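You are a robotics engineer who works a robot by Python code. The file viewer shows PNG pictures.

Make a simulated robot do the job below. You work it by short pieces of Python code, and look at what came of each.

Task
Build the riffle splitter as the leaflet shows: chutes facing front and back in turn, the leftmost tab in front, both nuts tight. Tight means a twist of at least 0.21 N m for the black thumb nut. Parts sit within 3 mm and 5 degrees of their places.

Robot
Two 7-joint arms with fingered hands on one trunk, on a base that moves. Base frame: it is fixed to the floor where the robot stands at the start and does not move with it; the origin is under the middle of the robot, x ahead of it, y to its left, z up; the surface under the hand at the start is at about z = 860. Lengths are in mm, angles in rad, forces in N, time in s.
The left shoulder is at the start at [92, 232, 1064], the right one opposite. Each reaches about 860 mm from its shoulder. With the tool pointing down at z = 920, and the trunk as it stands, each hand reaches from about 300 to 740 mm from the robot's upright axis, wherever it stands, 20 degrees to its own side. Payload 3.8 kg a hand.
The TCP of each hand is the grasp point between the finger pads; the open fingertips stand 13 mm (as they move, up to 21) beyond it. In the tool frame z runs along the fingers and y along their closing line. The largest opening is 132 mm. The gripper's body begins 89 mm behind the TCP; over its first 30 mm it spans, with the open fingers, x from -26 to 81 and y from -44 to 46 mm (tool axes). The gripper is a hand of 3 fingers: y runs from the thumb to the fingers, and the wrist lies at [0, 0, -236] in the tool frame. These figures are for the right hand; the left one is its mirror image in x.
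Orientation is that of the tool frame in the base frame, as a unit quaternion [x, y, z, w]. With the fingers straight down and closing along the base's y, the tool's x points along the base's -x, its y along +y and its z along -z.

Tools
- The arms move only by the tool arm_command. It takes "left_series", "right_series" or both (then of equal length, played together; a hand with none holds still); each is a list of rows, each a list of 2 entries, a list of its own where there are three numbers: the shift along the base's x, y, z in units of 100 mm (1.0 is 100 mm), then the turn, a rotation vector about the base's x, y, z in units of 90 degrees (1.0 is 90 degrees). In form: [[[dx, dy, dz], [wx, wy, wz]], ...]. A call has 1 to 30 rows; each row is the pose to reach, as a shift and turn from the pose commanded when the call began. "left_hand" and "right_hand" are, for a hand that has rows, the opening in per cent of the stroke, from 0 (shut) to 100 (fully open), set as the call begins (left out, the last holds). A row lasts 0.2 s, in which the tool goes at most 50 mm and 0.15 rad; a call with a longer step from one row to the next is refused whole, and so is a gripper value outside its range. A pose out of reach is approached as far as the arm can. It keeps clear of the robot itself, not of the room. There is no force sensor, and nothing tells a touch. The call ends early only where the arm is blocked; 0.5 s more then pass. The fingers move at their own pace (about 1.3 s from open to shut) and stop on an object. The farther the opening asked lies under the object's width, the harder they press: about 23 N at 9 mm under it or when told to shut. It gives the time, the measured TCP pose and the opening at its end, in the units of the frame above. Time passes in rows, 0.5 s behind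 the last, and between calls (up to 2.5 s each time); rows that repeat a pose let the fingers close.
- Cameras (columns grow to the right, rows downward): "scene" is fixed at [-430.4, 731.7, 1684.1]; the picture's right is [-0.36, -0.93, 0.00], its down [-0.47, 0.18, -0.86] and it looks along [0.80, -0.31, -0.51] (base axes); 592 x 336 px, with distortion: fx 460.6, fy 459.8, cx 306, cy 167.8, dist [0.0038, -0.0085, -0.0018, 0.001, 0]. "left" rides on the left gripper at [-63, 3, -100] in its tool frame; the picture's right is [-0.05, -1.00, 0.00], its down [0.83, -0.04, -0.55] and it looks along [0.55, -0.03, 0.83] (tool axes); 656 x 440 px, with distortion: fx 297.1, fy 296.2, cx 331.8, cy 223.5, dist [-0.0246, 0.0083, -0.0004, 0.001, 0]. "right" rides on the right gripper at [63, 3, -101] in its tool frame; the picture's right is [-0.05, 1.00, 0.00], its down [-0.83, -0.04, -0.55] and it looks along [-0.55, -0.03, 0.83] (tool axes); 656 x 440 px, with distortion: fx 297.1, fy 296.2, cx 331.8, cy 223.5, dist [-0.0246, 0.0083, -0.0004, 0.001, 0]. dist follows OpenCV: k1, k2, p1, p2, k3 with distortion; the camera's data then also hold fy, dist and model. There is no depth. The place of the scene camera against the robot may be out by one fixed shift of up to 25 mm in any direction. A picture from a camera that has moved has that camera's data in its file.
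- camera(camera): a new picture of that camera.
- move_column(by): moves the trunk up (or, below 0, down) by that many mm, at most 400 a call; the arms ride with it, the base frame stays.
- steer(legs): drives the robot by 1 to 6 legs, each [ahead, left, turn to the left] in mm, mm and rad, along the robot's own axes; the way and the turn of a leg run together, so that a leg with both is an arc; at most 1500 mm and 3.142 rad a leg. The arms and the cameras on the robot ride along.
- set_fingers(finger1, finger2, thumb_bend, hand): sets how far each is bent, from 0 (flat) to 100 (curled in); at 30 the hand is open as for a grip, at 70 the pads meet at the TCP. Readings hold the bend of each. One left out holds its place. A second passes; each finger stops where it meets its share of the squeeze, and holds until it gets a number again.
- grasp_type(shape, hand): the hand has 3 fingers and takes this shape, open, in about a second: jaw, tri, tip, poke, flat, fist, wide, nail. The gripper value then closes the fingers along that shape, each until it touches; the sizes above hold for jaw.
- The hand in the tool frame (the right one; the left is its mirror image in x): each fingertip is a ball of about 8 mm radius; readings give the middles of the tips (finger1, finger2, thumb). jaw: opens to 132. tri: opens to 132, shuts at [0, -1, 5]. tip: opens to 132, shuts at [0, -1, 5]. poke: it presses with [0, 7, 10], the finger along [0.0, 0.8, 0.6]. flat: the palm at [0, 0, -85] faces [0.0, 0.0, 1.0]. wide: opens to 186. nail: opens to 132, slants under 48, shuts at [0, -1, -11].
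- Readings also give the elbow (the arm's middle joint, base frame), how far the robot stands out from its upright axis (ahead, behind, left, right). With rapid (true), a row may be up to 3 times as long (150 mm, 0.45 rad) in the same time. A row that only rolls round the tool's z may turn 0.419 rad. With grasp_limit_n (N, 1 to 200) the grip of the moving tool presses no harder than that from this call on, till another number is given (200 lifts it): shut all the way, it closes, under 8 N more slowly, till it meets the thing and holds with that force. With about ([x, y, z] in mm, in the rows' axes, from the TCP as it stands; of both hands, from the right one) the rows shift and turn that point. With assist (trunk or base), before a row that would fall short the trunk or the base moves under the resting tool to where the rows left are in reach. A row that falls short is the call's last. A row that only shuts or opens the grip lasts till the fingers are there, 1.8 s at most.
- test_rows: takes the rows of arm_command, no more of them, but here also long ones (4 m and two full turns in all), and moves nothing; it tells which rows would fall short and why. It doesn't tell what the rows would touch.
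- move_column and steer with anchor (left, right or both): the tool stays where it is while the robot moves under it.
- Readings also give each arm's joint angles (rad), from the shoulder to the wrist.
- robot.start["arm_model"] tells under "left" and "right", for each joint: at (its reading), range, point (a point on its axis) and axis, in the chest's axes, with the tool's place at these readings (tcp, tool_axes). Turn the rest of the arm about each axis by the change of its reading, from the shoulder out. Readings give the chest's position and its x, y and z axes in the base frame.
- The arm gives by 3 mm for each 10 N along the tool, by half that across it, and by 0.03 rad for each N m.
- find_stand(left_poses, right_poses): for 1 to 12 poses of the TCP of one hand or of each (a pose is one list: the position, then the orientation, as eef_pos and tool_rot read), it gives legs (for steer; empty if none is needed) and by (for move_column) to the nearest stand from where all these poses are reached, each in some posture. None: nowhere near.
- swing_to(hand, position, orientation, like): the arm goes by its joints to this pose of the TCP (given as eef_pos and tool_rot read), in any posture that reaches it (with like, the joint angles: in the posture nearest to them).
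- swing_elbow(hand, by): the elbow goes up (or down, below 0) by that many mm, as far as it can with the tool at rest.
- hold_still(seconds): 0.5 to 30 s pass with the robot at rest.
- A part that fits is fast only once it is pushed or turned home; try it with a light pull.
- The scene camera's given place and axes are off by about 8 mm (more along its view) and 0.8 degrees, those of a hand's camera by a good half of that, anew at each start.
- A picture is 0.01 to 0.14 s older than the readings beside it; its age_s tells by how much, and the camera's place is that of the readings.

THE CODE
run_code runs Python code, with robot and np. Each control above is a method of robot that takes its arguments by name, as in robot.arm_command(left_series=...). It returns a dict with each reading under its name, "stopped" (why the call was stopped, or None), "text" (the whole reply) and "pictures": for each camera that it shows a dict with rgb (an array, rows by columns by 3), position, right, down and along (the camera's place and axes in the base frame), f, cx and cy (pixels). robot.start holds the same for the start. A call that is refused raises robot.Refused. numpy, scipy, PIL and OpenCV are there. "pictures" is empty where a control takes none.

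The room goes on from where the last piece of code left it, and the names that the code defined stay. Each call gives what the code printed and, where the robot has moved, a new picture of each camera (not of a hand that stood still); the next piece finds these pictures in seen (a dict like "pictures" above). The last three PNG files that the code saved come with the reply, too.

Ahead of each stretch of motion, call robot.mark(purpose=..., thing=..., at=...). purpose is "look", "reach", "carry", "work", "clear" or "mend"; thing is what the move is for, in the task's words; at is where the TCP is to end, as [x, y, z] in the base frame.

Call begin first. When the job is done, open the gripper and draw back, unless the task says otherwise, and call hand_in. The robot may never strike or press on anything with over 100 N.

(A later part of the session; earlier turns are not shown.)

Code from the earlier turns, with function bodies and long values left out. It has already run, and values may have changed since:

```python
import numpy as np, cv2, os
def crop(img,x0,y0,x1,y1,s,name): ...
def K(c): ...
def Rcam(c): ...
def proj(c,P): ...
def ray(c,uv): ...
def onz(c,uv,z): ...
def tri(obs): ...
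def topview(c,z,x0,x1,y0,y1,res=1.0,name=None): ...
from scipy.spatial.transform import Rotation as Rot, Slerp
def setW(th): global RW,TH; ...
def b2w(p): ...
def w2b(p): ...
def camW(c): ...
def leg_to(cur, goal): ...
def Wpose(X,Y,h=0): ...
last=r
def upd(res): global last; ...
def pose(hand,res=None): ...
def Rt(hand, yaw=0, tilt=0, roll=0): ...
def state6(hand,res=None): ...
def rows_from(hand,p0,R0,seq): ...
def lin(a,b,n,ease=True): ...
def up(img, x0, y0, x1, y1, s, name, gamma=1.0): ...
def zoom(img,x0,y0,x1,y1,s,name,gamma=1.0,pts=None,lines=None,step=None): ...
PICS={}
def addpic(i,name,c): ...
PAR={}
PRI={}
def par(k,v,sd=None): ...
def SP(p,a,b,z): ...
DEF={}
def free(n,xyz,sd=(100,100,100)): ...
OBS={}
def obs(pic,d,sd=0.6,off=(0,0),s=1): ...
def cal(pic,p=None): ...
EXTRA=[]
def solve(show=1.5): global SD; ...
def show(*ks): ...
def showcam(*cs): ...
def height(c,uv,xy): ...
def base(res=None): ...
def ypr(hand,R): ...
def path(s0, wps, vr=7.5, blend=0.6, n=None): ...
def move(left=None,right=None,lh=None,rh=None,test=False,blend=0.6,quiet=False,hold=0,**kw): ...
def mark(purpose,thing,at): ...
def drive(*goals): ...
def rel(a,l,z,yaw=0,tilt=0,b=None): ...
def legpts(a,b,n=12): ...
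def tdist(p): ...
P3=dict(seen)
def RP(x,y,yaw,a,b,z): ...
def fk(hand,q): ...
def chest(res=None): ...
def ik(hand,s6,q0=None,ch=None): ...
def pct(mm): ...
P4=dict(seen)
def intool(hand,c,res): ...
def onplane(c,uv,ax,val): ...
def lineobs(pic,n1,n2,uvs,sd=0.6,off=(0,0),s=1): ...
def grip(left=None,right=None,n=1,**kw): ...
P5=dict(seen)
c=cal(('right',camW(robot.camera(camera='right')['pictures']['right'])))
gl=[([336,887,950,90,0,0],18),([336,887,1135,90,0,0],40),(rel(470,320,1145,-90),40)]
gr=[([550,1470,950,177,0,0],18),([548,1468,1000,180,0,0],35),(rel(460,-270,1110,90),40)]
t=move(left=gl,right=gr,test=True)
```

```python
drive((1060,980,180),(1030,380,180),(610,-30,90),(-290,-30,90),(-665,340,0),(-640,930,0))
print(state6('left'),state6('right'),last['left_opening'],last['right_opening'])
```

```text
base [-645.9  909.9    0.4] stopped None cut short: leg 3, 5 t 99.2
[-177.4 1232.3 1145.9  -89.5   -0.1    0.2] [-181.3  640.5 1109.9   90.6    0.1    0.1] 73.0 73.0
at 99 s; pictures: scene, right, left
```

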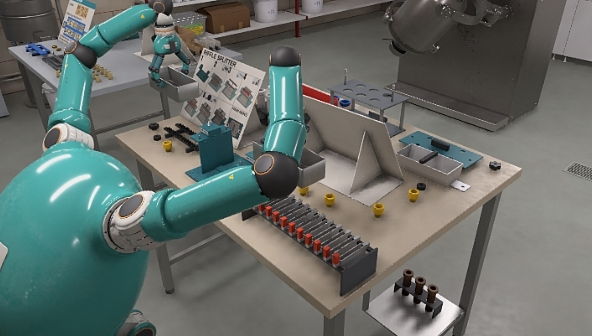

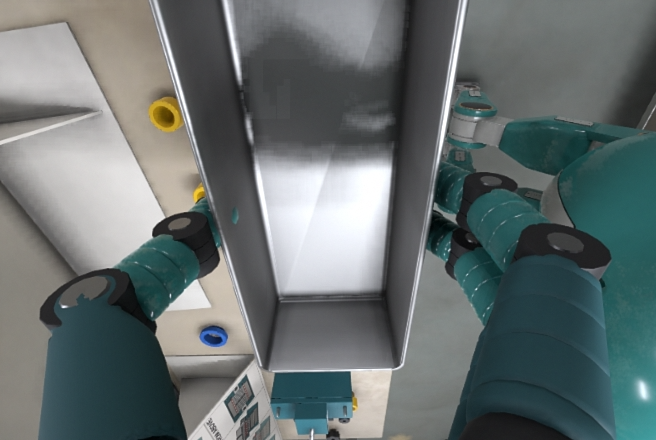

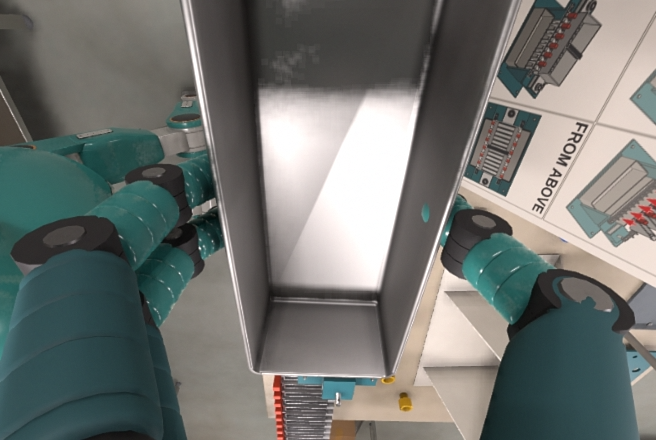

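```python
P6=dict(seen); RES6=last
addpic('l6','left',P6['left']); addpic('r6','right',P6['right'])
zoom(P6['right']['rgb'],230,270,430,440,7,'a.png',0.8)
zoom(P6['left']['rgb'],230,270,430,440,7,'b.png',0.8)
zoom(P5['left']['rgb'],230,270,430,440,7,'c.png',0.8)
for nm,I in (('r6',P6['right']['rgb']),('l6',P6['left']['rgb']),('l5',P5['left']['rgb'])):
    g=I.astype(float).mean(2)
    for v in (10,120):
        rng=((145,195),(440,475)) if nm=='r6' else ((175,215),(470,525))
        for a,b in rng:
            k=a+np.argmax(g[v-1:v+2,a:b].mean(0)); print(nm,v,k,g[v,k-7:k+8].round().astype(int))
```

```text
a.png u=229.5+X/7  v=269.5+Y/7
b.png u=229.5+X/7  v=269.5+Y/7
c.png u=229.5+X/7  v=269.5+Y/7
r6 10 157 [127 130 172 170 129 146 193 220 218 176 121  91  81  76  76]
r6 10 463 [ 97 145 218 177 148 195 248 251 221 163 103  98 125 126 125]
r6 120 188 [110 114 124 199 189 135 199 255 254 171  98  75  71  71  68]
r6 120 444 [ 83  86 109 168 176 162 244 255 255 247 138 104  84  81  98]
l6 10 185 [132 133 133 106 104 147 198 229 227 197 156 144 192 199 136]
l6 10 510 [ 71  72  73  75  84 106 150 176 170 151 129 115 128 157 138]
l6 120 205 [ 88  82  87 101 128 196 249 252 203 132 153 197 136 100  96]
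l6 120 480 [ 78 101 125 150 148 123 165 238 149  91  52  46  88 105 104]
l5 10 188 [ 94 168 163 117 112 180 255 255 213 129  95  85  84  79  75]
l5 10 513 [110 165 187 136 114 153 235 255 250 170 115 121 128 125 124]
l5 120 206 [ 72  69  98 129 105 108 175 248 230 136  89  78  78  76  73]
l5 120 477 [ 71  83 115 142 119 110 167 242 233 156 103 111 109 111 111]
at 99 s; pictures: a.png, b.png, c.png
```

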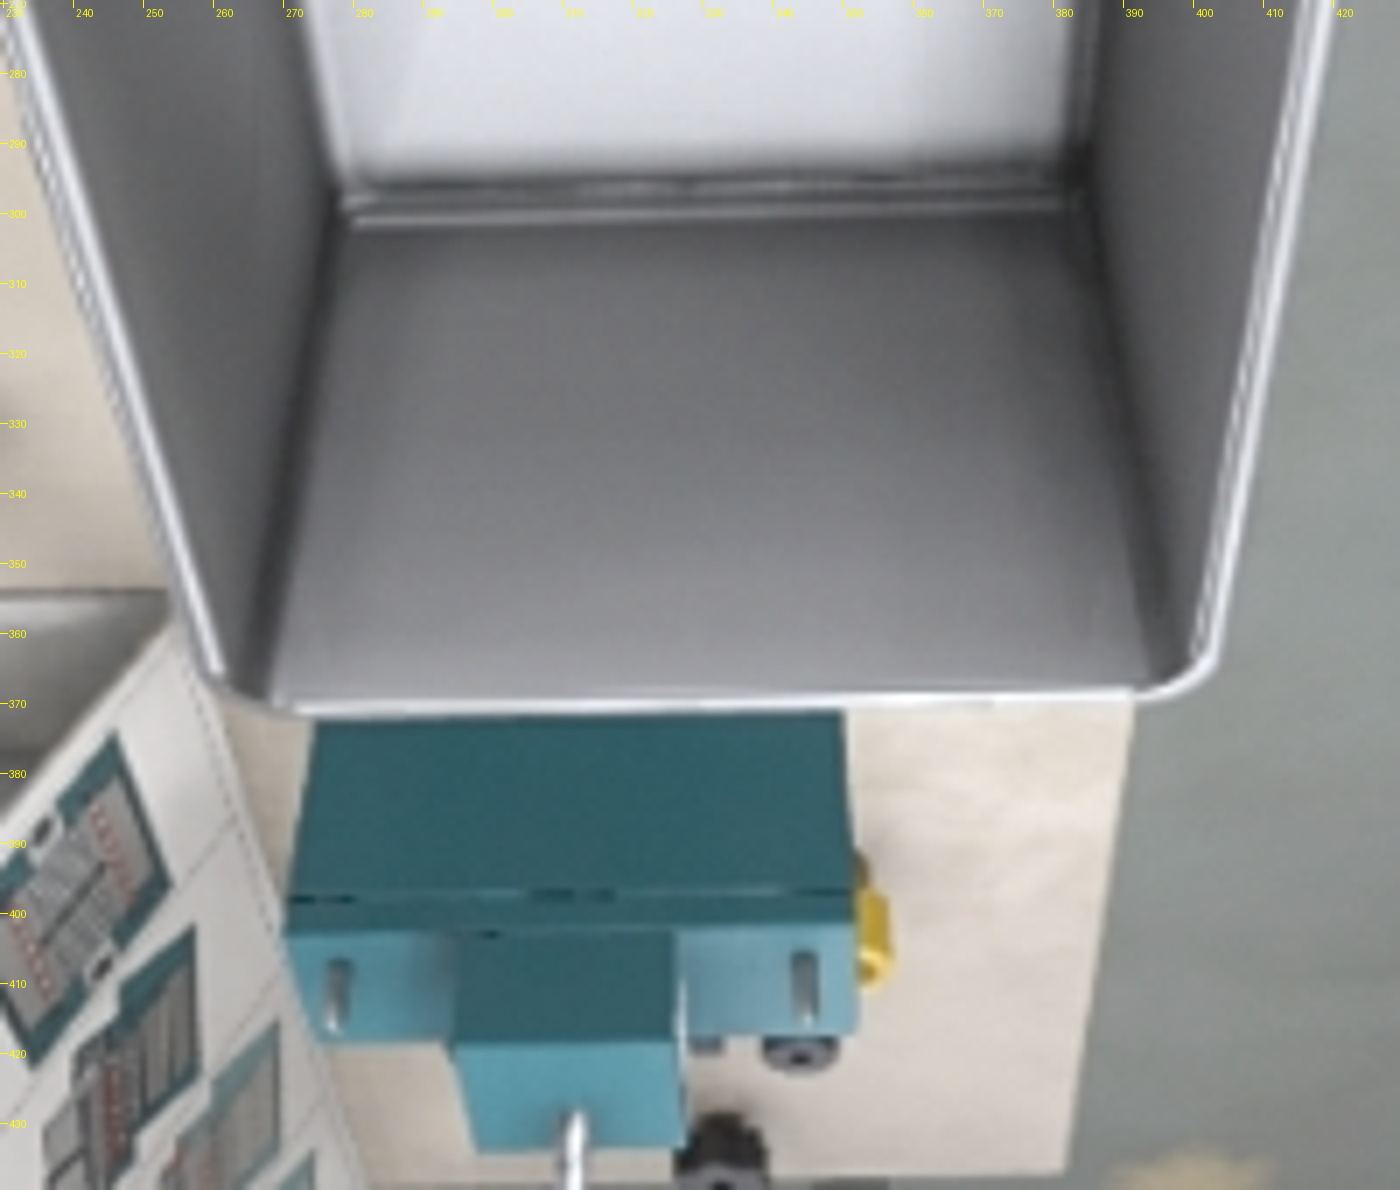

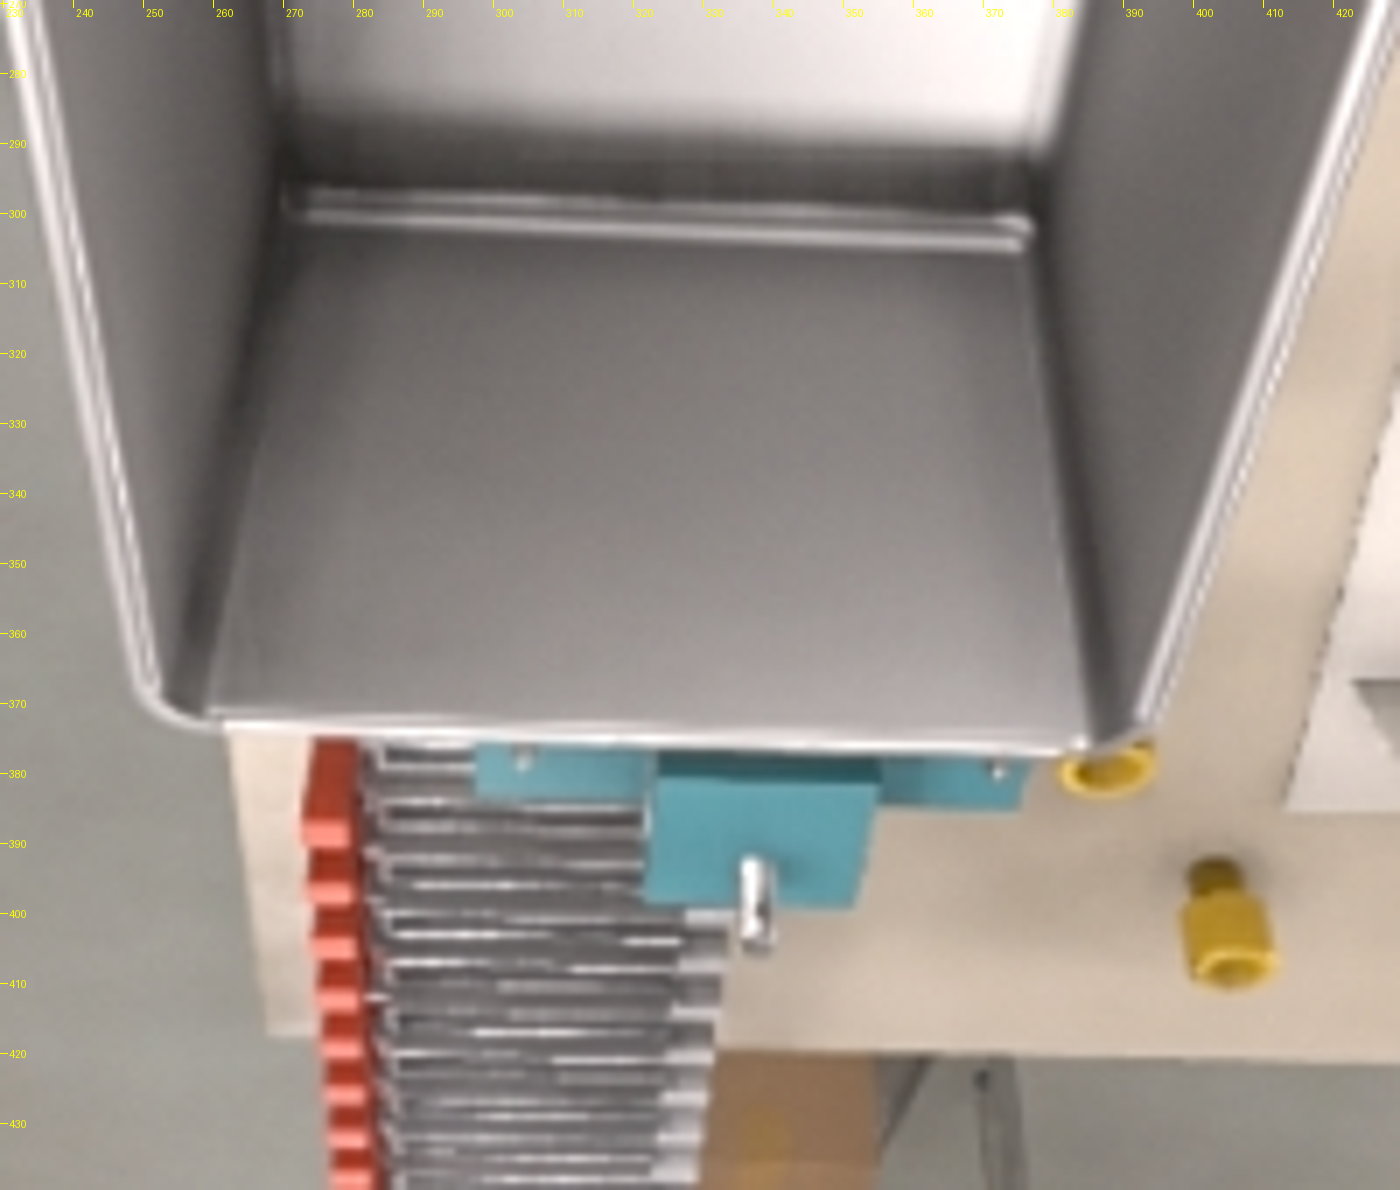

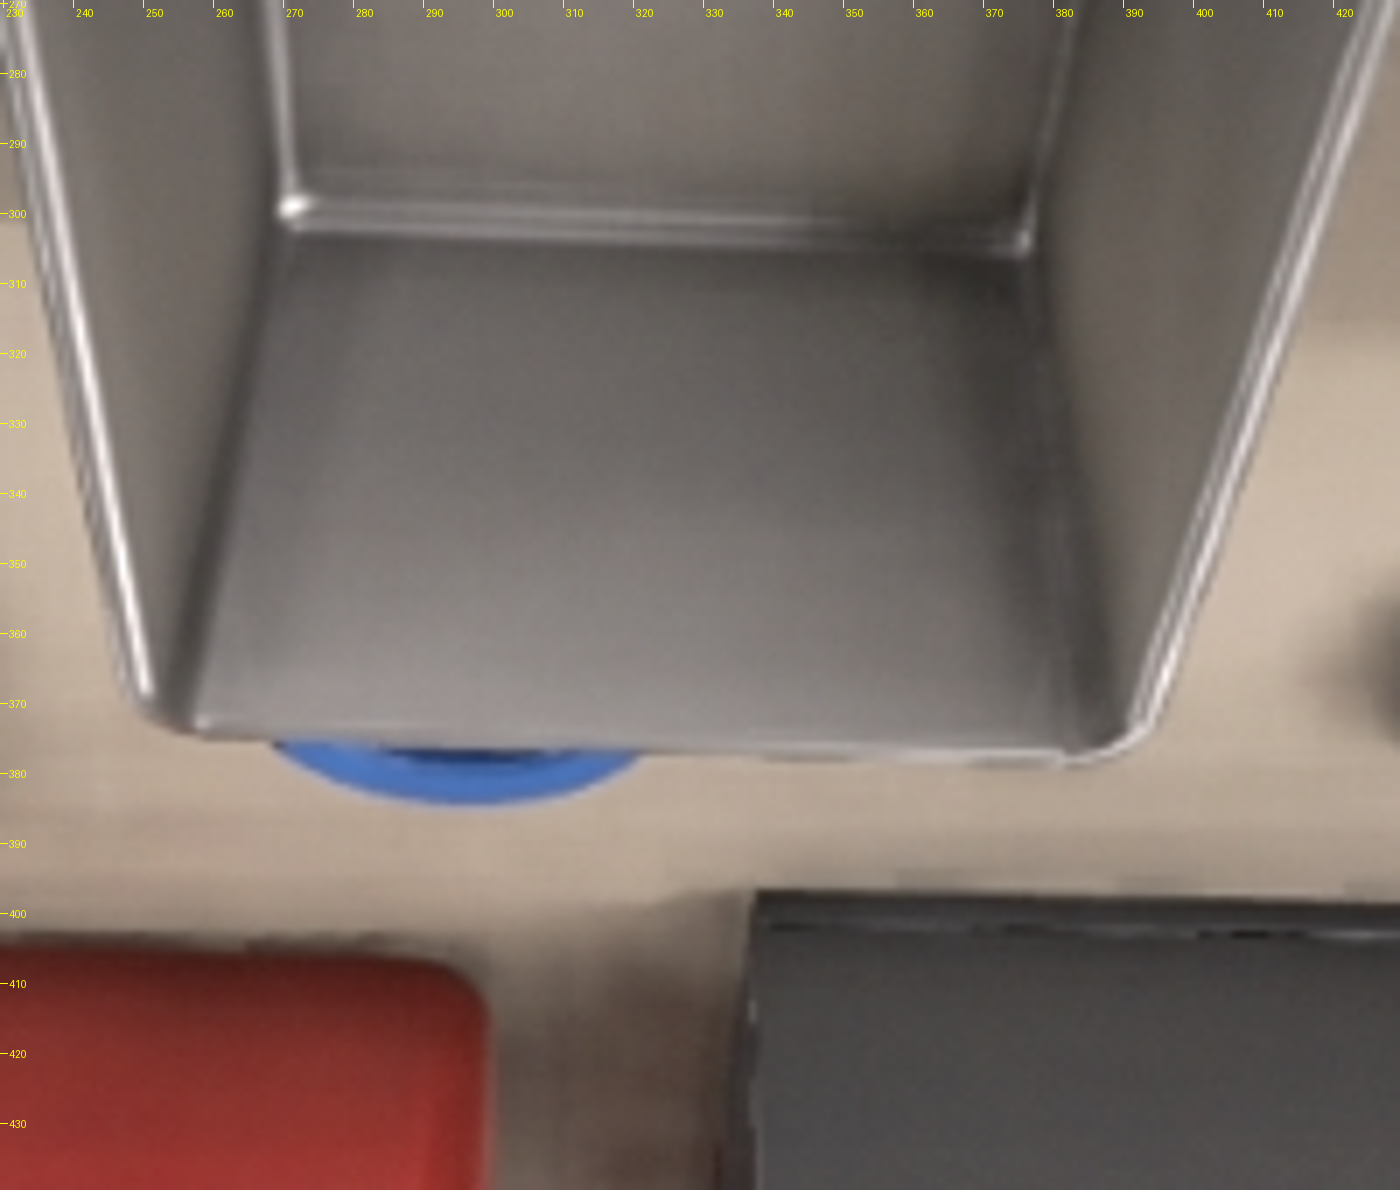

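```python
obs('r6',dict(shiBL=(286,935),shiFL=(857,921),bkiBL=(452,1044),bkiFL=(680,1039),bkoBL=(477,1152),bkoFL=(685,1146),shoBL=(318,1044),shoFL=(856,1033),pinBL=(334,1027),pinFL=(808,1019)),off=(229.5,269.5),s=7)
obs('l6',dict(bkiFR=(652,779),bkiBR=(880,783),bkoFR=(644,903),bkoBR=(855,908),shoFR=(475,796),shoBR=(1018,811),studR=(757,943),pinFR=(522,762),pinBR=(997,770)),off=(229.5,269.5),s=7)
obs('l5',dict(ABL=(153,729),AFL=(1132,760)),1.0,off=(229.5,269.5),s=7)
obs('l5',dict(ring2=(468.5,377)),1.5)
obs('r5',dict(ring3=(683,1222)),1.0,off=(119.5,-.5),s=3)
for nm,h,zg in (('hr','right',903.6),('hl','left',902.7)):
    p0_,_=pose(h,RES6)
    par(nm+'x',p0_[0],20); par(nm+'y',p0_[1],20); par(nm+'z',p0_[2]+10,20); par(nm+'yaw',0,0.1); par(nm+'rx',0,0.008); par(nm+'ry',0,0.015)
    for fa,sa in (('F',-1),('B',1)):
      for fb,sb in (('R',-1),('L',1)):
        DEF[nm+fa+fb]=lambda p,nm=nm,sa=sa,sb=sb:np.array([p[nm+'x'],p[nm+'y'],p[nm+'z']])+Rot.from_rotvec([p[nm+'rx'],p[nm+'ry'],p[nm+'yaw']]).apply([sa*p['pw'],sb*p['pl'],0])
    EXTRA.append(lambda p,nm=nm,dz=p0_[2]-zg:(p[nm+'z']-p['zpan']-dz)/1.0)
obs('r6',dict(hrBL=(226,708),hrFL=(1200,692)),off=(229.5,269.5),s=7)
lineobs('r6','hrBR','hrBL',[(155.5,10),(186.7,120)],1.0); lineobs('r6','hrFR','hrFL',[(461,10),(442.3,120)],1.0)
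obs('l6',dict(hlFR=(153,719),hlBR=(1134,749)),off=(229.5,269.5),s=7)
lineobs('l6','hlFR','hlFL',[(187.3,10),(206.3,120)],1.0); lineobs('l6','hlBR','hlBL',[(512.5,10),(478.5,120)],1.0)
solve()
show(*'cx cy cyaw A B zbase zt bi at zs bo ak zk bs zst ap bp zp ar zr pl pw zpan'.split()); showcam('scene','left','right')
INH={}
for nm,h in (('hr','right'),('hl','left')):
    show(*[nm+k for k in ('x','y','z','yaw','rx','ry')])
    p,R=pose(h,RES6); Rp=Rot.from_rotvec([PAR[nm+'rx'],PAR[nm+'ry'],PAR[nm+'yaw']]).as_matrix()
    INH[h]=((np.array([PAR[nm+k] for k in 'xyz'])-p)@R,R.T@Rp); print(h,state6(h),INH[h][0],np.degrees([PAR[nm+'rx'],PAR[nm+'ry'],PAR[nm+'yaw']]))
c=cal('r1'); print('back lip',onz(c,[(329,178.3),(329,181.5),(479,175.3),(479,178.5)],PAR['zr']))
print('front lip',onz(cal('l1'),[(519,66),(519,70),(650,76),(650,81)],PAR['zr']),onz(c,[(326,1.5),(420,0)],PAR['zr']))
```

```text
res s3 gFR [-1.5  0.1]
  res r0 gBR [0.7 1.7]
  res l5 ring2 [ 3.3 -0.3]
cost 51.1 n 292
cx=-138.7±0.6, cy=958.6±0.8, cyaw=0.0006±0.0023, A=100.5±0.7, B=155.6±1.0, zbase=866.3±1.8, zt=861.2±2.0, bi=101.9±0.4, at=63.7±0.2, zs=990.4±1.7, bo=155.4±0.5, ak=23.7±0.2, zk=1013.5±1.7, bs=136.9±0.5, zst=1030.3±1.8, ap=52.1±0.2, bp=114.9±0.4, zp=1003.7±1.7, ar=12.9±0.3, zr=868.9±2.0, pl=98.1±0.4, pw=38.6±0.2, zpan=914.6±1.7
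scene_t0=10.9±5.2, scene_t1=6.8±4.3, scene_t2=-1.8±2.8, scene_r0=-0.0078±0.0026, scene_r1=0.0000±0.0031, scene_r2=0.0020±0.0016
left_t0=0.0±1.0, left_t1=0.1±1.3, left_t2=2.3±1.4, left_r0=-0.0040±0.0019, left_r1=0.0065±0.0023, left_r2=-0.0051±0.0019
right_t0=1.8±1.1, right_t1=0.6±1.2, right_t2=-3.0±1.5, right_r0=-0.0027±0.0014, right_r1=0.0074±0.0020, right_r2=-0.0047±0.0017
hrx=-181.5±1.0, hry=639.1±1.4, hrz=1121.2±1.8, hryaw=-0.0008±0.0029, hrrx=0.0±0.0, hrry=0.0±0.0
right [-181.3  640.5 1109.9   90.6    0.1    0.1] [  1.3   0.3 -11.3] [ 0.4  0.4 -0. ]
hlx=-176.4±0.8, hly=1232.0±1.4, hlz=1157.6±1.7, hlyaw=0.0094±0.0028, hlrx=0.0±0.0, hlry=-0.0±0.0
left [-177.4 1232.3 1145.9  -89.5   -0.1    0.2] [  0.3  -1.  -11.7] [ 0.5 -0.2  0.5]
back lip [[ -42.8  856.9  868.9]
 [ -38.1  856.7  868.9]
 [ -42.8 1058.   868.9]
 [ -38.1 1059.2  868.9]]
front lip [[-236.9 1057.1  868.9]
 [-240.1 1055.8  868.9]
 [-234.8  932.8  868.9]
 [-238.8  929.9  868.9]] [[-235.3  859.   868.9]
 [-234.6  952.   868.9]]
at 99 s; pictures: none, as the robot has not moved
```

```python
mark('carry','back pan',[-84,960,908])
g=[([-100,900,1105,90.6,0,0],45),([-83.9,959.9,1095,90.65,0,0],30),([-83.9,959.9,1064,90.65,0,0],20)]
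t=move(right=g,test=True)
if 'every row' in t['text']: move(right=g)
print(last['right_joint angles'])
```

```text
test 11 rows: every row is in reach
right 11 rows [ -85.6  960.2 1064.9   90.6    0.1    0.1] err [-1.7  0.3  0.9 -0.   0.1  0.1] open 72.7 t 101.9
[2.562, 0.443, -1.445, 0.782, -1.155, 1.843, 0.941]
at 102 s; pictures: scene, right
```

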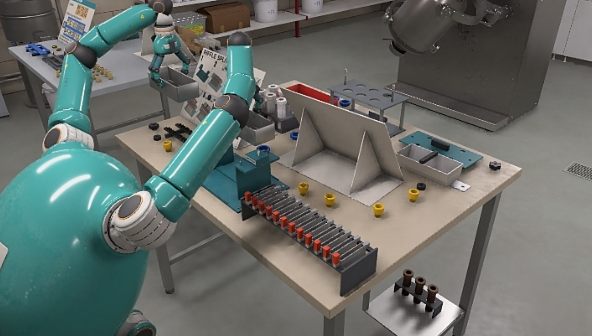

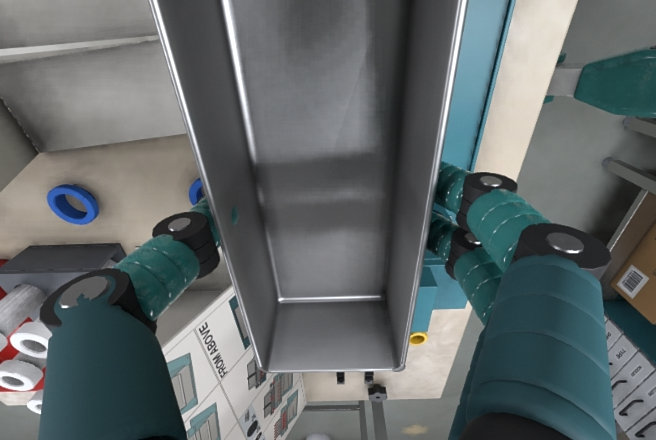

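```python
P7=dict(seen); addpic('r7','right',P7['right'])
c=cal('r7')
names=['bkiFL','bkoFL','shiFL','shoFL','pinFL','studL','baseFL','footFL']
uv=proj(c,[DEF[n](PAR) for n in names]); print(dict(zip(names,uv)))
zoom(P7['right']['rgb'],380,230,500,390,8,'a.png',0.8,pts=uv)
```

```text
{'bkiFL': array([436.9, 286.8]), 'bkoFL': array([426.3, 331.7]), 'shiFL': array([478.3, 264.1]), 'shoFL': array([463.9, 308.5]), 'pinFL': array([466.5, 288.2]), 'studL': array([404.5, 336.4]), 'baseFL': array([456.3, 228.9]), 'footFL': array([433.6, 191.7])}
a.png u=379.5+X/8  v=229.5+Y/8
at 102 s; pictures: a.png
```

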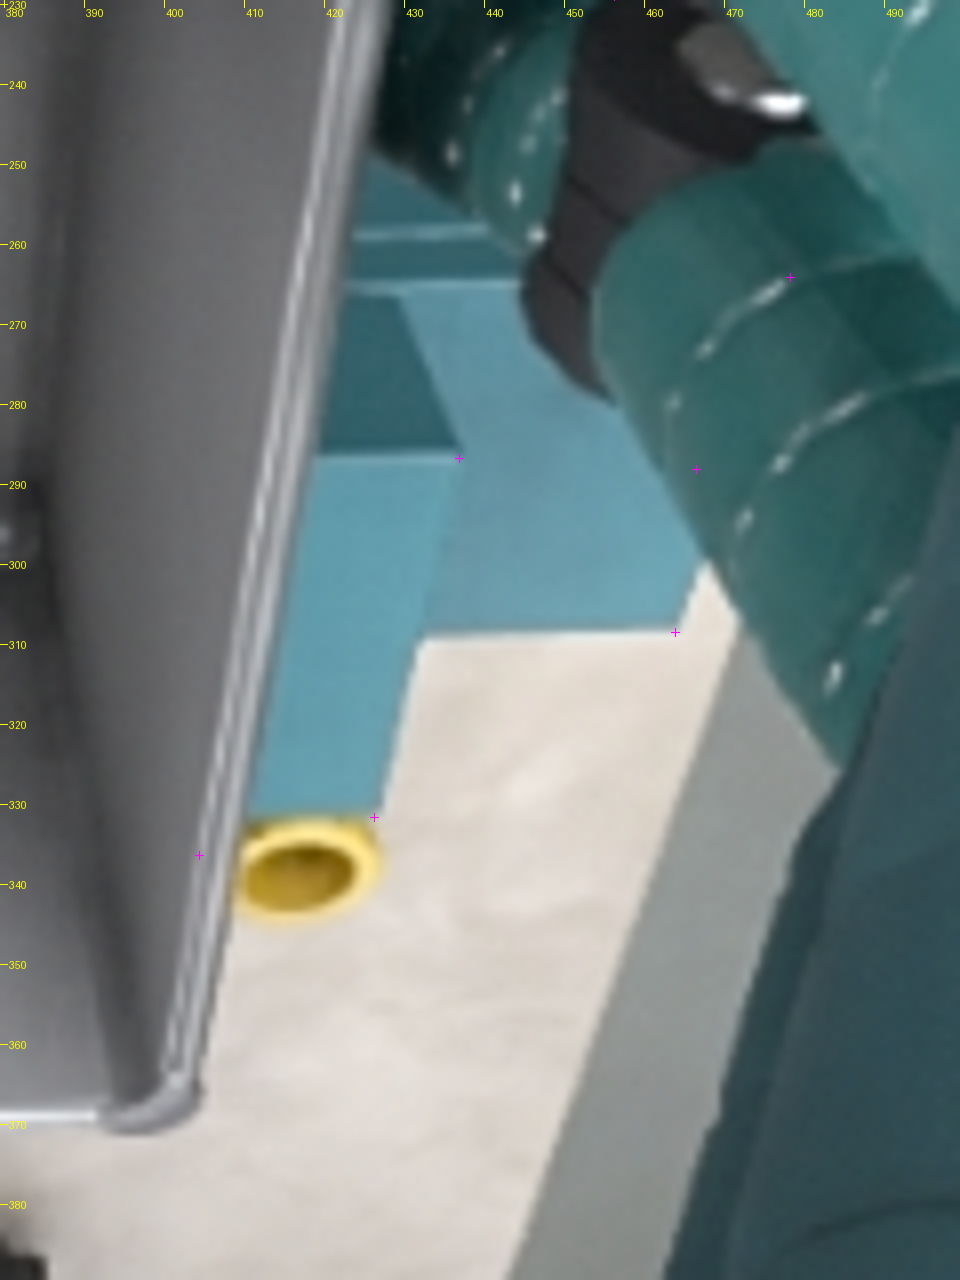

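```python
obs('r7',dict(bkiFL=(462,456),bkoFL=(380,814),shoFL=(677,629)),off=(379.5,229.5),s=8)
CMD={h:state6(h) for h in ('left','right')}; ELOG=[]
_move=move
def move(left=None,right=None,**kw):
    W={h:w for h,w in (('left',left),('right',right)) if w is not None}
    s0={h:state6(h) for h in W}
    res=_move(left=left,right=right,**kw)
    if not kw.get('test'):
        for h in W:
            CMD[h]=CMD[h]+np.array(W[h][-1][0],float)-s0[h]
            ELOG.append((h,state6(h),state6(h)-CMD[h],np.array(W[h][-1][0],float)-s0[h]))
            print('   e',ELOG[-1][2])
    return res
move(right=[([-83.9,959.9,1045,90.65,0,0],10),([-83.9,959.9,920,90.65,0,0],22)])
```

```text
right 9 rows [-82.  960.  918.2  90.5   0.    0.2] err [ 1.9  0.1 -1.8 -0.1  0.   0.2] open 72.6 t 104.1
   e [ 1.9  0.1 -1.8 -0.1  0.   0.2]
at 104 s; pictures: scene, right
```

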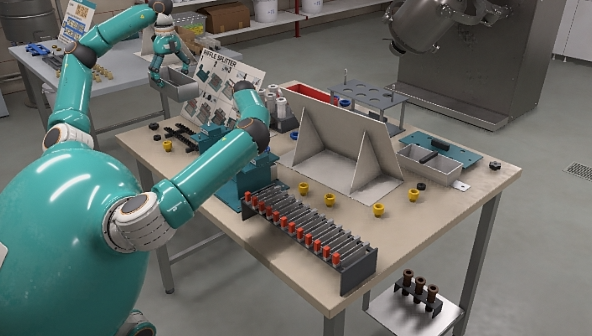

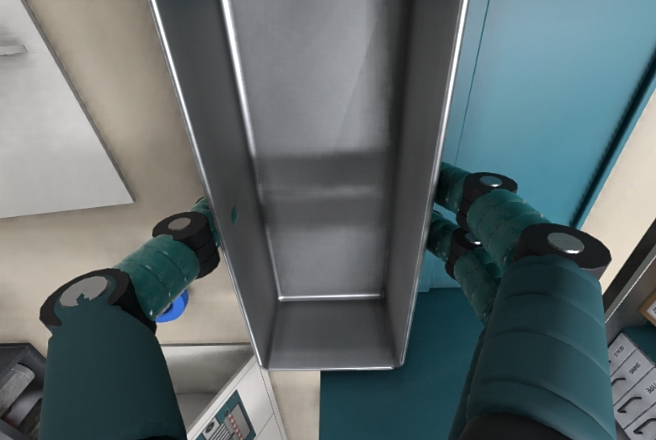

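```python
P8=dict(seen); addpic('r8','right',P8['right'])
move(right=[([-83.9,959.9,915,90.65,0,0],4),([-83.9,959.9,907.5,90.65,0,0],4)])
```

```text
right 5 rows [-85.4 961.  909.4  90.5  -0.3  -0.2] err [-1.5  1.1  1.9 -0.1 -0.3 -0.2] open 72.6 t 105.5
   e [ 0.4  1.1  0.1 -0.3 -0.2  0. ]
at 106 s; pictures: scene, right
```

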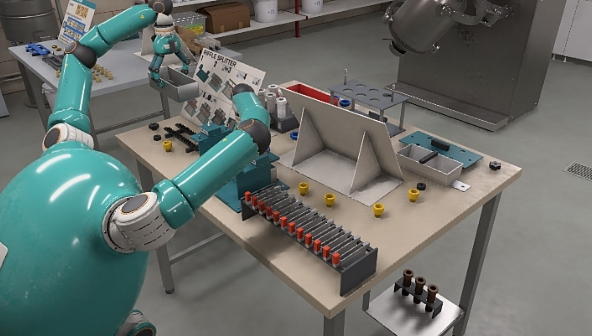

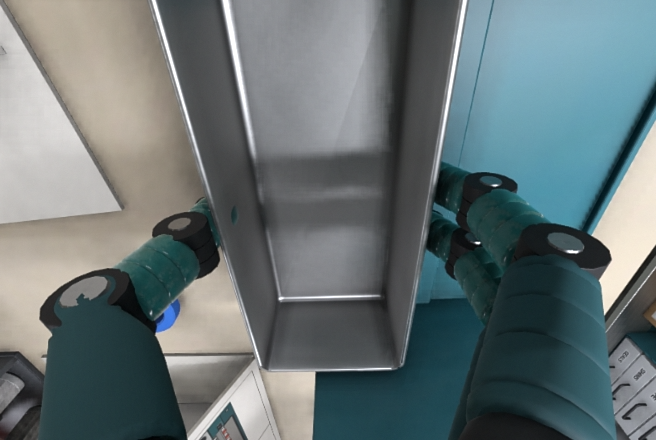

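```python
P9=dict(seen); addpic('r9','right',P9['right']); RES9=last
def seg(c,a,b,n=20): return proj(c,np.linspace(a,b,n))
p=PAR
def standlines(c):
    L=[]
    for a,b in (('ribFR','ribFL'),('ribBR','ribBL'),('footBL','shiBL'),('footFL','footBL'),('baseFR','baseFL'),('footFR','footBR'),('footFL','shiFL'),('footFR','shiFR'),('footBR','shiBR'),('baseBR','baseBL')):
        Q=np.linspace(DEF[a](PAR),DEF[b](PAR),30); Q=Q[(Q-c['position'])@c['along']>20]
        if len(Q)>1:
            uv=proj(c,Q); n=(Q-c['position'])@Rcam(c).T; ok=np.hypot(n[:,0],n[:,1])/n[:,2]<1.5
            if ok.sum()>1: L.append(uv[ok])
    return L
zoom(P8['right']['rgb'],300,0,656,440,3,'a.png',0.7,lines=standlines(cal('r8')))
zoom(P9['right']['rgb'],300,0,656,440,3,'b.png',0.7,lines=standlines(cal('r9')))
g8=cv2.cvtColor(P8['right']['rgb'],cv2.COLOR_RGB2GRAY); g9=cv2.cvtColor(P9['right']['rgb'],cv2.COLOR_RGB2GRAY)
a=cv2.cornerSubPix(g8,np.float32([[134,203]]),(5,5),(-1,-1),(3,30,0.01)); b=cv2.cornerSubPix(g9,np.float32([[122,210]]),(5,5),(-1,-1),(3,30,0.01))
Q=onz(cal('r8'),a,863); print(a,b,Q,proj(cal('r9'),Q),onz(cal('r9'),b,863))
```

```text
a.png u=299.5+X/3  v=-0.5+Y/3
b.png u=299.5+X/3  v=-0.5+Y/3
[[133.6 202. ]] [[121.8 209.8]] [[ 38.8 981.2 863. ]] [[118.3 208.2]] [[ 37.1 982.4 863. ]]
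at 106 s; pictures: a.png, b.png
```

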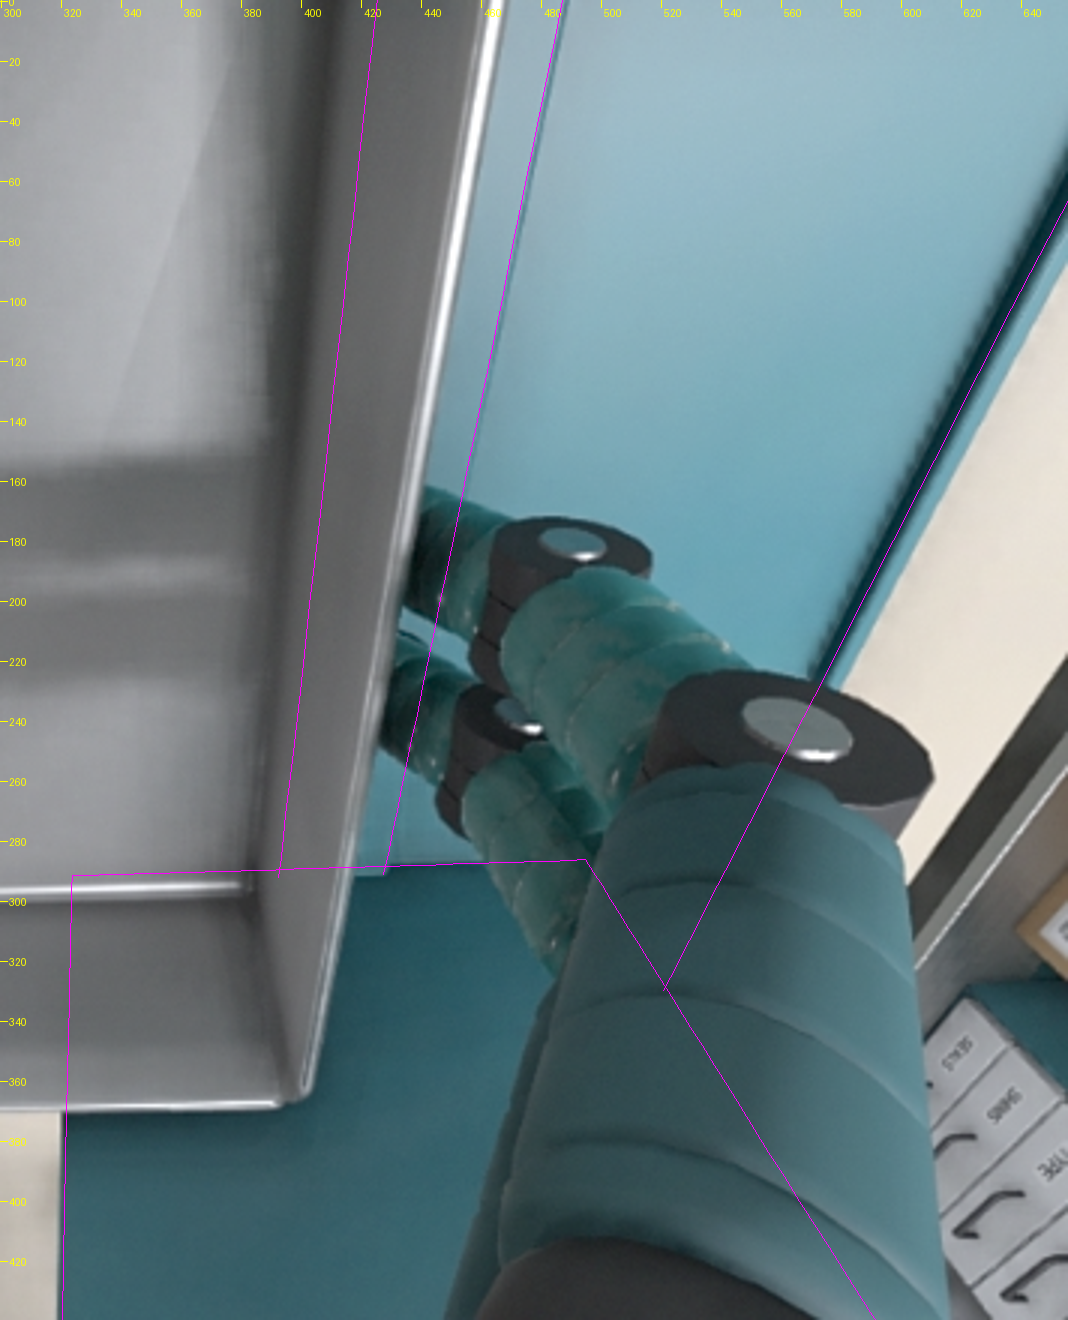

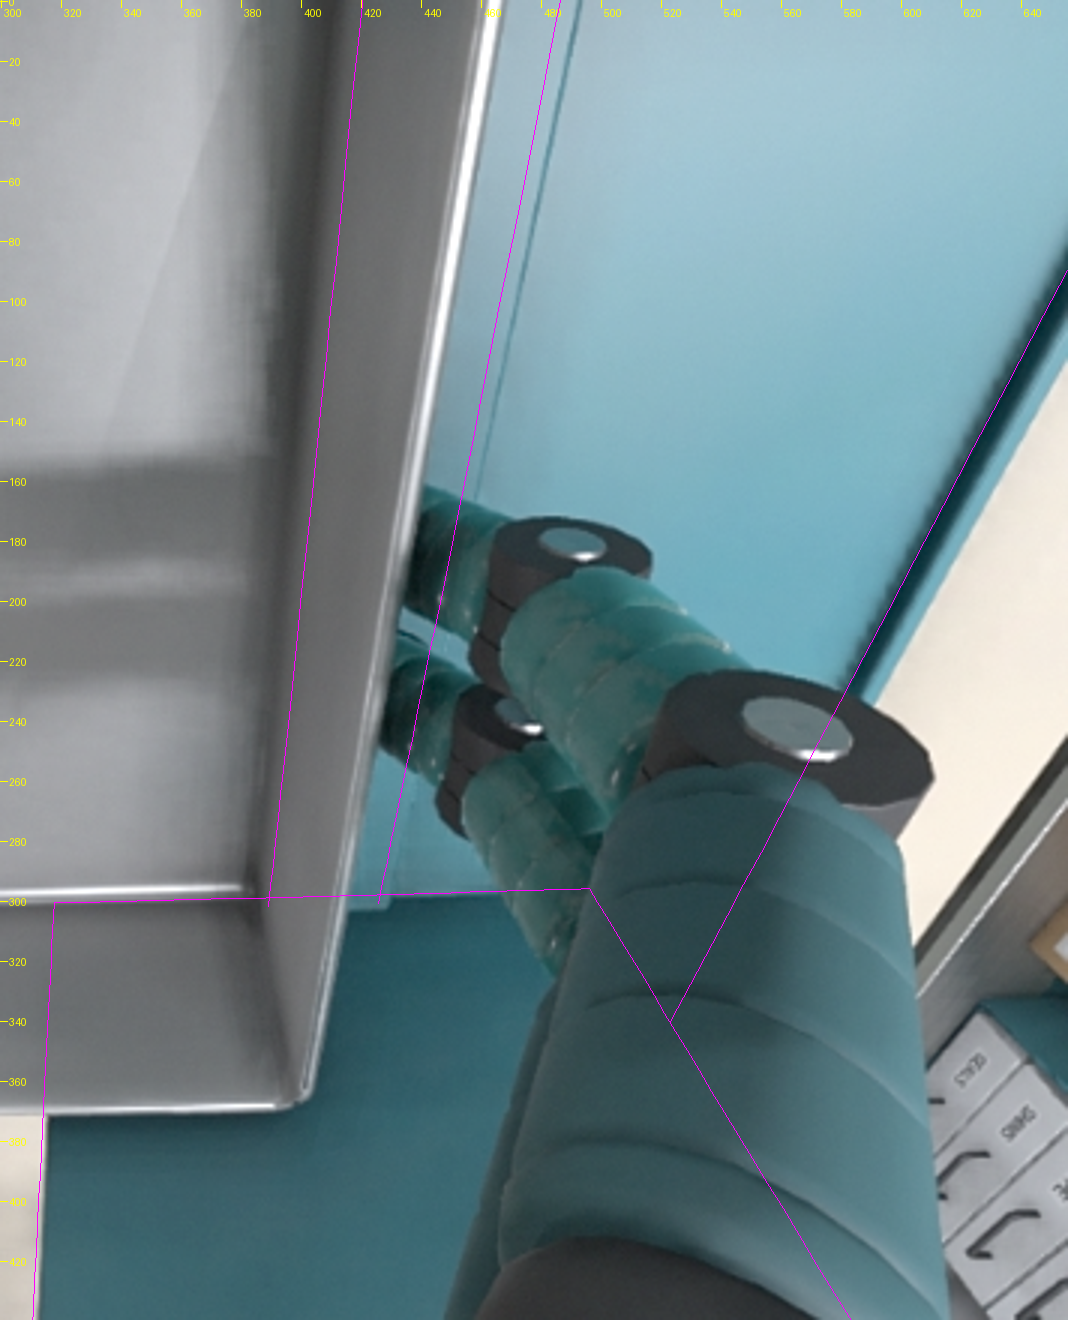

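```python
for k in list(PRI):
    if k[0] in 'lr' and k[1].isdigit() and '_' in k: PRI[k]=(0.,0.8 if '_t' in k else 0.003)
def obs(pic,d,sd=0.6,off=(0,0),s=1):
    for n,uv in d.items(): OBS[(pic,n)]=(np.array(uv,float)/s+np.array(off),sd)
    if PICS[pic][0]!='scene':
        for i in range(3): par(f'{pic}_t{i}',0,0.8); par(f'{pic}_r{i}',0,0.003)
# estimate of each hand's pose: the commanded pose, drawn slowly toward the readings
EST={'right':np.array([-84.0,960.0,908.6,90.65,0,0]),'left':state6('left')}; NE={'right':4,'left':1}
def wrap6(e):
    e=np.array(e,float); e[3]=(e[3]+180)%360-180; return e
def move(left=None,right=None,lh=None,rh=None,test=False,blend=0.6,hold=0,learn=True,sync=True,**kw):
    W={h:w for h,w in (('left',left),('right',right)) if w is not None}
    seqs={h:path(EST[h],w,blend=blend) for h,w in W.items()}
    N=max(len(s) for s in seqs.values())
    if sync: seqs={h:path(EST[h],w,blend=blend,n=N) for h,w in W.items()}
    seqs={h:s+[s[-1]]*(N-len(s)+hold) for h,s in seqs.items()}; N+=hold
    ref={h:(EST[h][:3],Rt(h,*EST[h][3:])) for h in W}
    if test:
        idx=np.unique(np.linspace(0,N-1,min(N,30)).round().astype(int))
        t=robot.test_rows(**{h+'_series':rows_from(h,*ref[h],[seqs[h][i] for i in idx]) for h in W})
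        ok='every row' in t['text']
        if not ok: print('test',N,'rows:',t['text'].split('\nleft fingertips')[0].split('\nright fingertips')[0])
        return ok
    k=int(np.ceil(N/30)); cuts=np.linspace(0,N,k+1).round().astype(int)
    for a,b in zip(cuts[:-1],cuts[1:]):
        args={h+'_series':rows_from(h,*ref[h],seqs[h][a:b]) for h in W}
        if a==0:
            if lh is not None: args['left_hand']=lh
            if rh is not None: args['right_hand']=rh
        res=upd(robot.arm_command(**args,**kw))
        for h in W: EST[h]=seqs[h][b-1].copy()
        if res['stopped']:
            print('STOPPED',res['stopped']); print(res['text'])
            for h in W: EST[h]=state6(h); NE[h]=1
            break
        ref={h:(EST[h][:3],Rt(h,*EST[h][3:])) for h in W}
    for h in W:
        e=wrap6(state6(h)-EST[h])
        if learn: NE[h]+=1; EST[h]=EST[h]+e/min(NE[h],5)
        ELOG.append((h,EST[h].copy(),e))
        print(h,N,'rows est',EST[h],'reading off',e,'open',last[h+'_opening'],'t',last['time_s'])
    return last
def go(**kw):
    if move(test=True,**kw): return move(**kw)
    raise RuntimeError('not in reach')
zoom(P3['scene']['rgb'],230,170,390,300,8,'a.png',0.8)
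print(tri([(cal('s3'),(247,191.5)),(cal('l6'),(276,388.5))]),tri([(cal('s3'),(336,254)),(cal('l0'),(11,200))]))
```

```text
a.png u=229.5+X/8  v=169.5+Y/8
(array([-242.2,  741.5,  970.1]), [array([-0.2,  0.1]), array([0.2, 0.2])]) (array([-241.6,  397.7,  968.2]), [array([-0.3, -0.2]), array([1.4, 0.5])])
at 106 s; pictures: a.png
```

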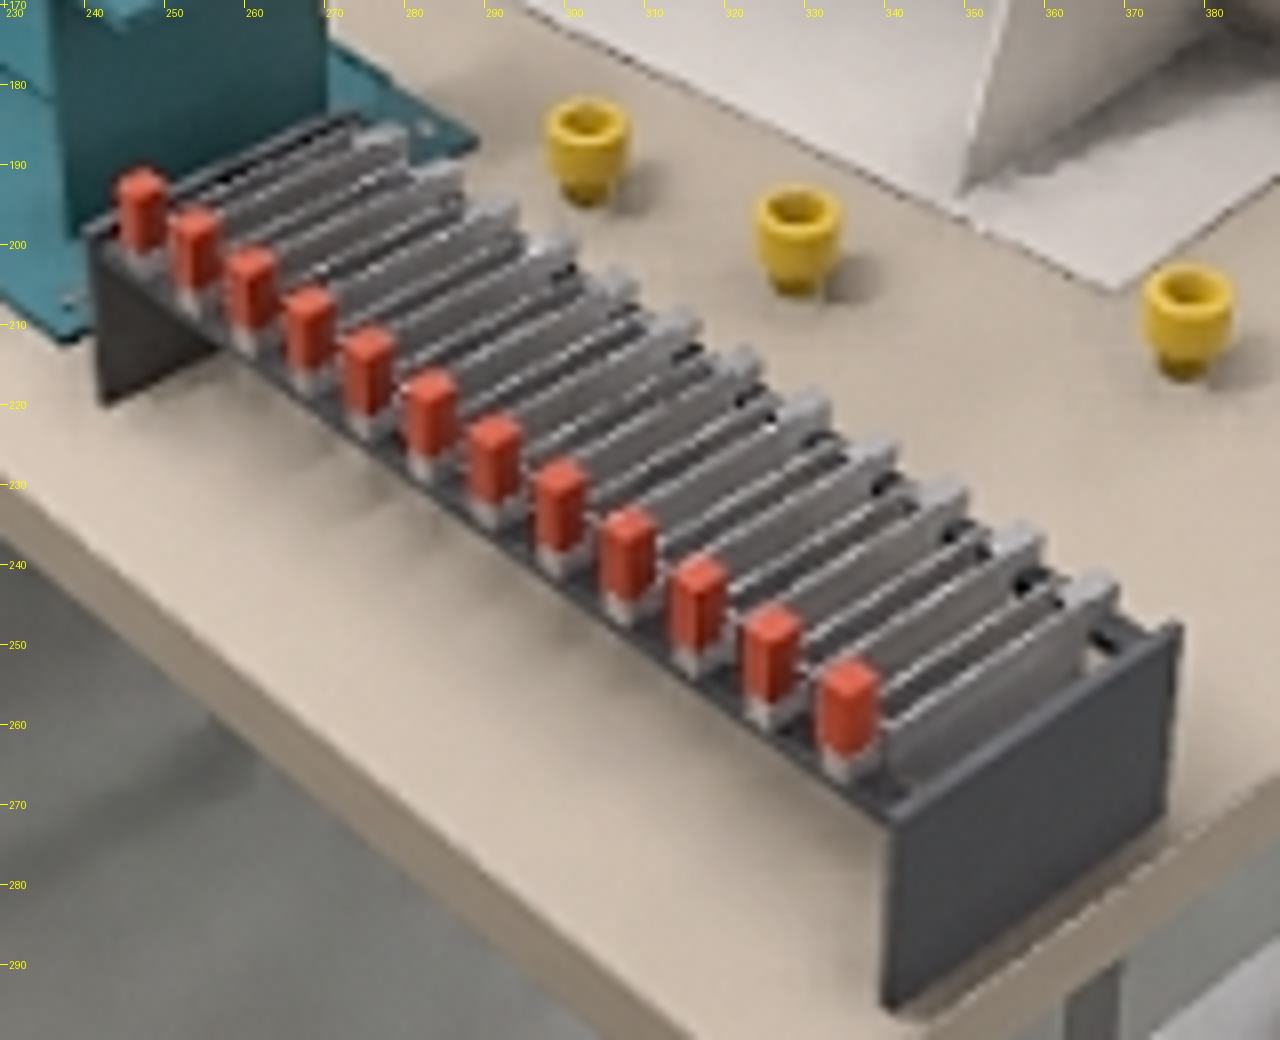

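```python
mark('clear','back pan',[-84,945,1070])
grip(right=pct(96))
go(right=[([-84,960,935,90.6,0,0],15),([-84,960,1040,90.6,0,0],40),([-100,930,1075,90,0,0],40)])
```

```text
right [-85.4 961.1 909.2  90.5  -0.3  -0.2] open 95.6 [[11.8, 56.2, 6.2], [-12.2, 55.8, 5.0], [-0.4, -57.5, 3.4]] None t 106.9
right 7 rows est [-100.3  930.1 1075.3   90.    -0.1   -0.1] reading off [-1.5  0.6  1.4 -0.1 -0.3 -0.3] open 95.7 t 108.8
at 109 s; pictures: scene, right
```

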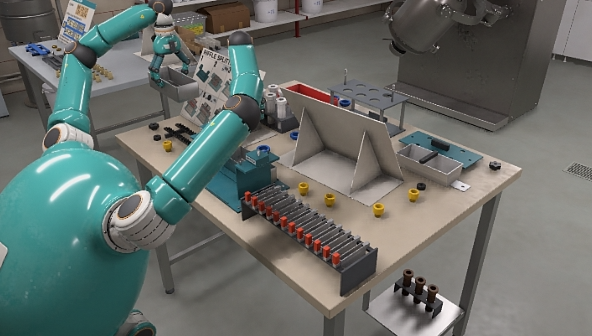

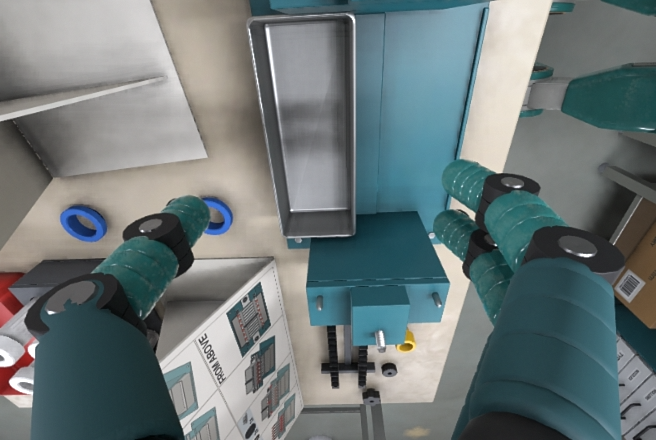

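```python
P10=dict(seen); addpic('r10','right',P10['right'])
def allpts(c,names=None):
    names=names or [a+b for a in ('base','bolt','foot','shi','sho','bki','bko','pin','rib') for b in ('FR','FL','BR','BL')]+['studL','studR']
    Q=np.array([DEF[n](PAR) for n in names]); n=(Q-c['position'])@Rcam(c).T
    ok=(n[:,2]>20)&(np.hypot(n[:,0],n[:,1])<1.5*n[:,2])
    return proj(c,Q[ok])
c=cal('r10')
zoom(P10['right']['rgb'],270,195,460,365,7,'a.png',0.7,pts=allpts(c))
zoom(P10['right']['rgb'],235,0,405,60,8,'b.png',0.7,pts=allpts(c))
```

```text
a.png u=269.5+X/7  v=194.5+Y/7
b.png u=234.5+X/8  v=-0.5+Y/8
at 109 s; pictures: a.png, b.png
```

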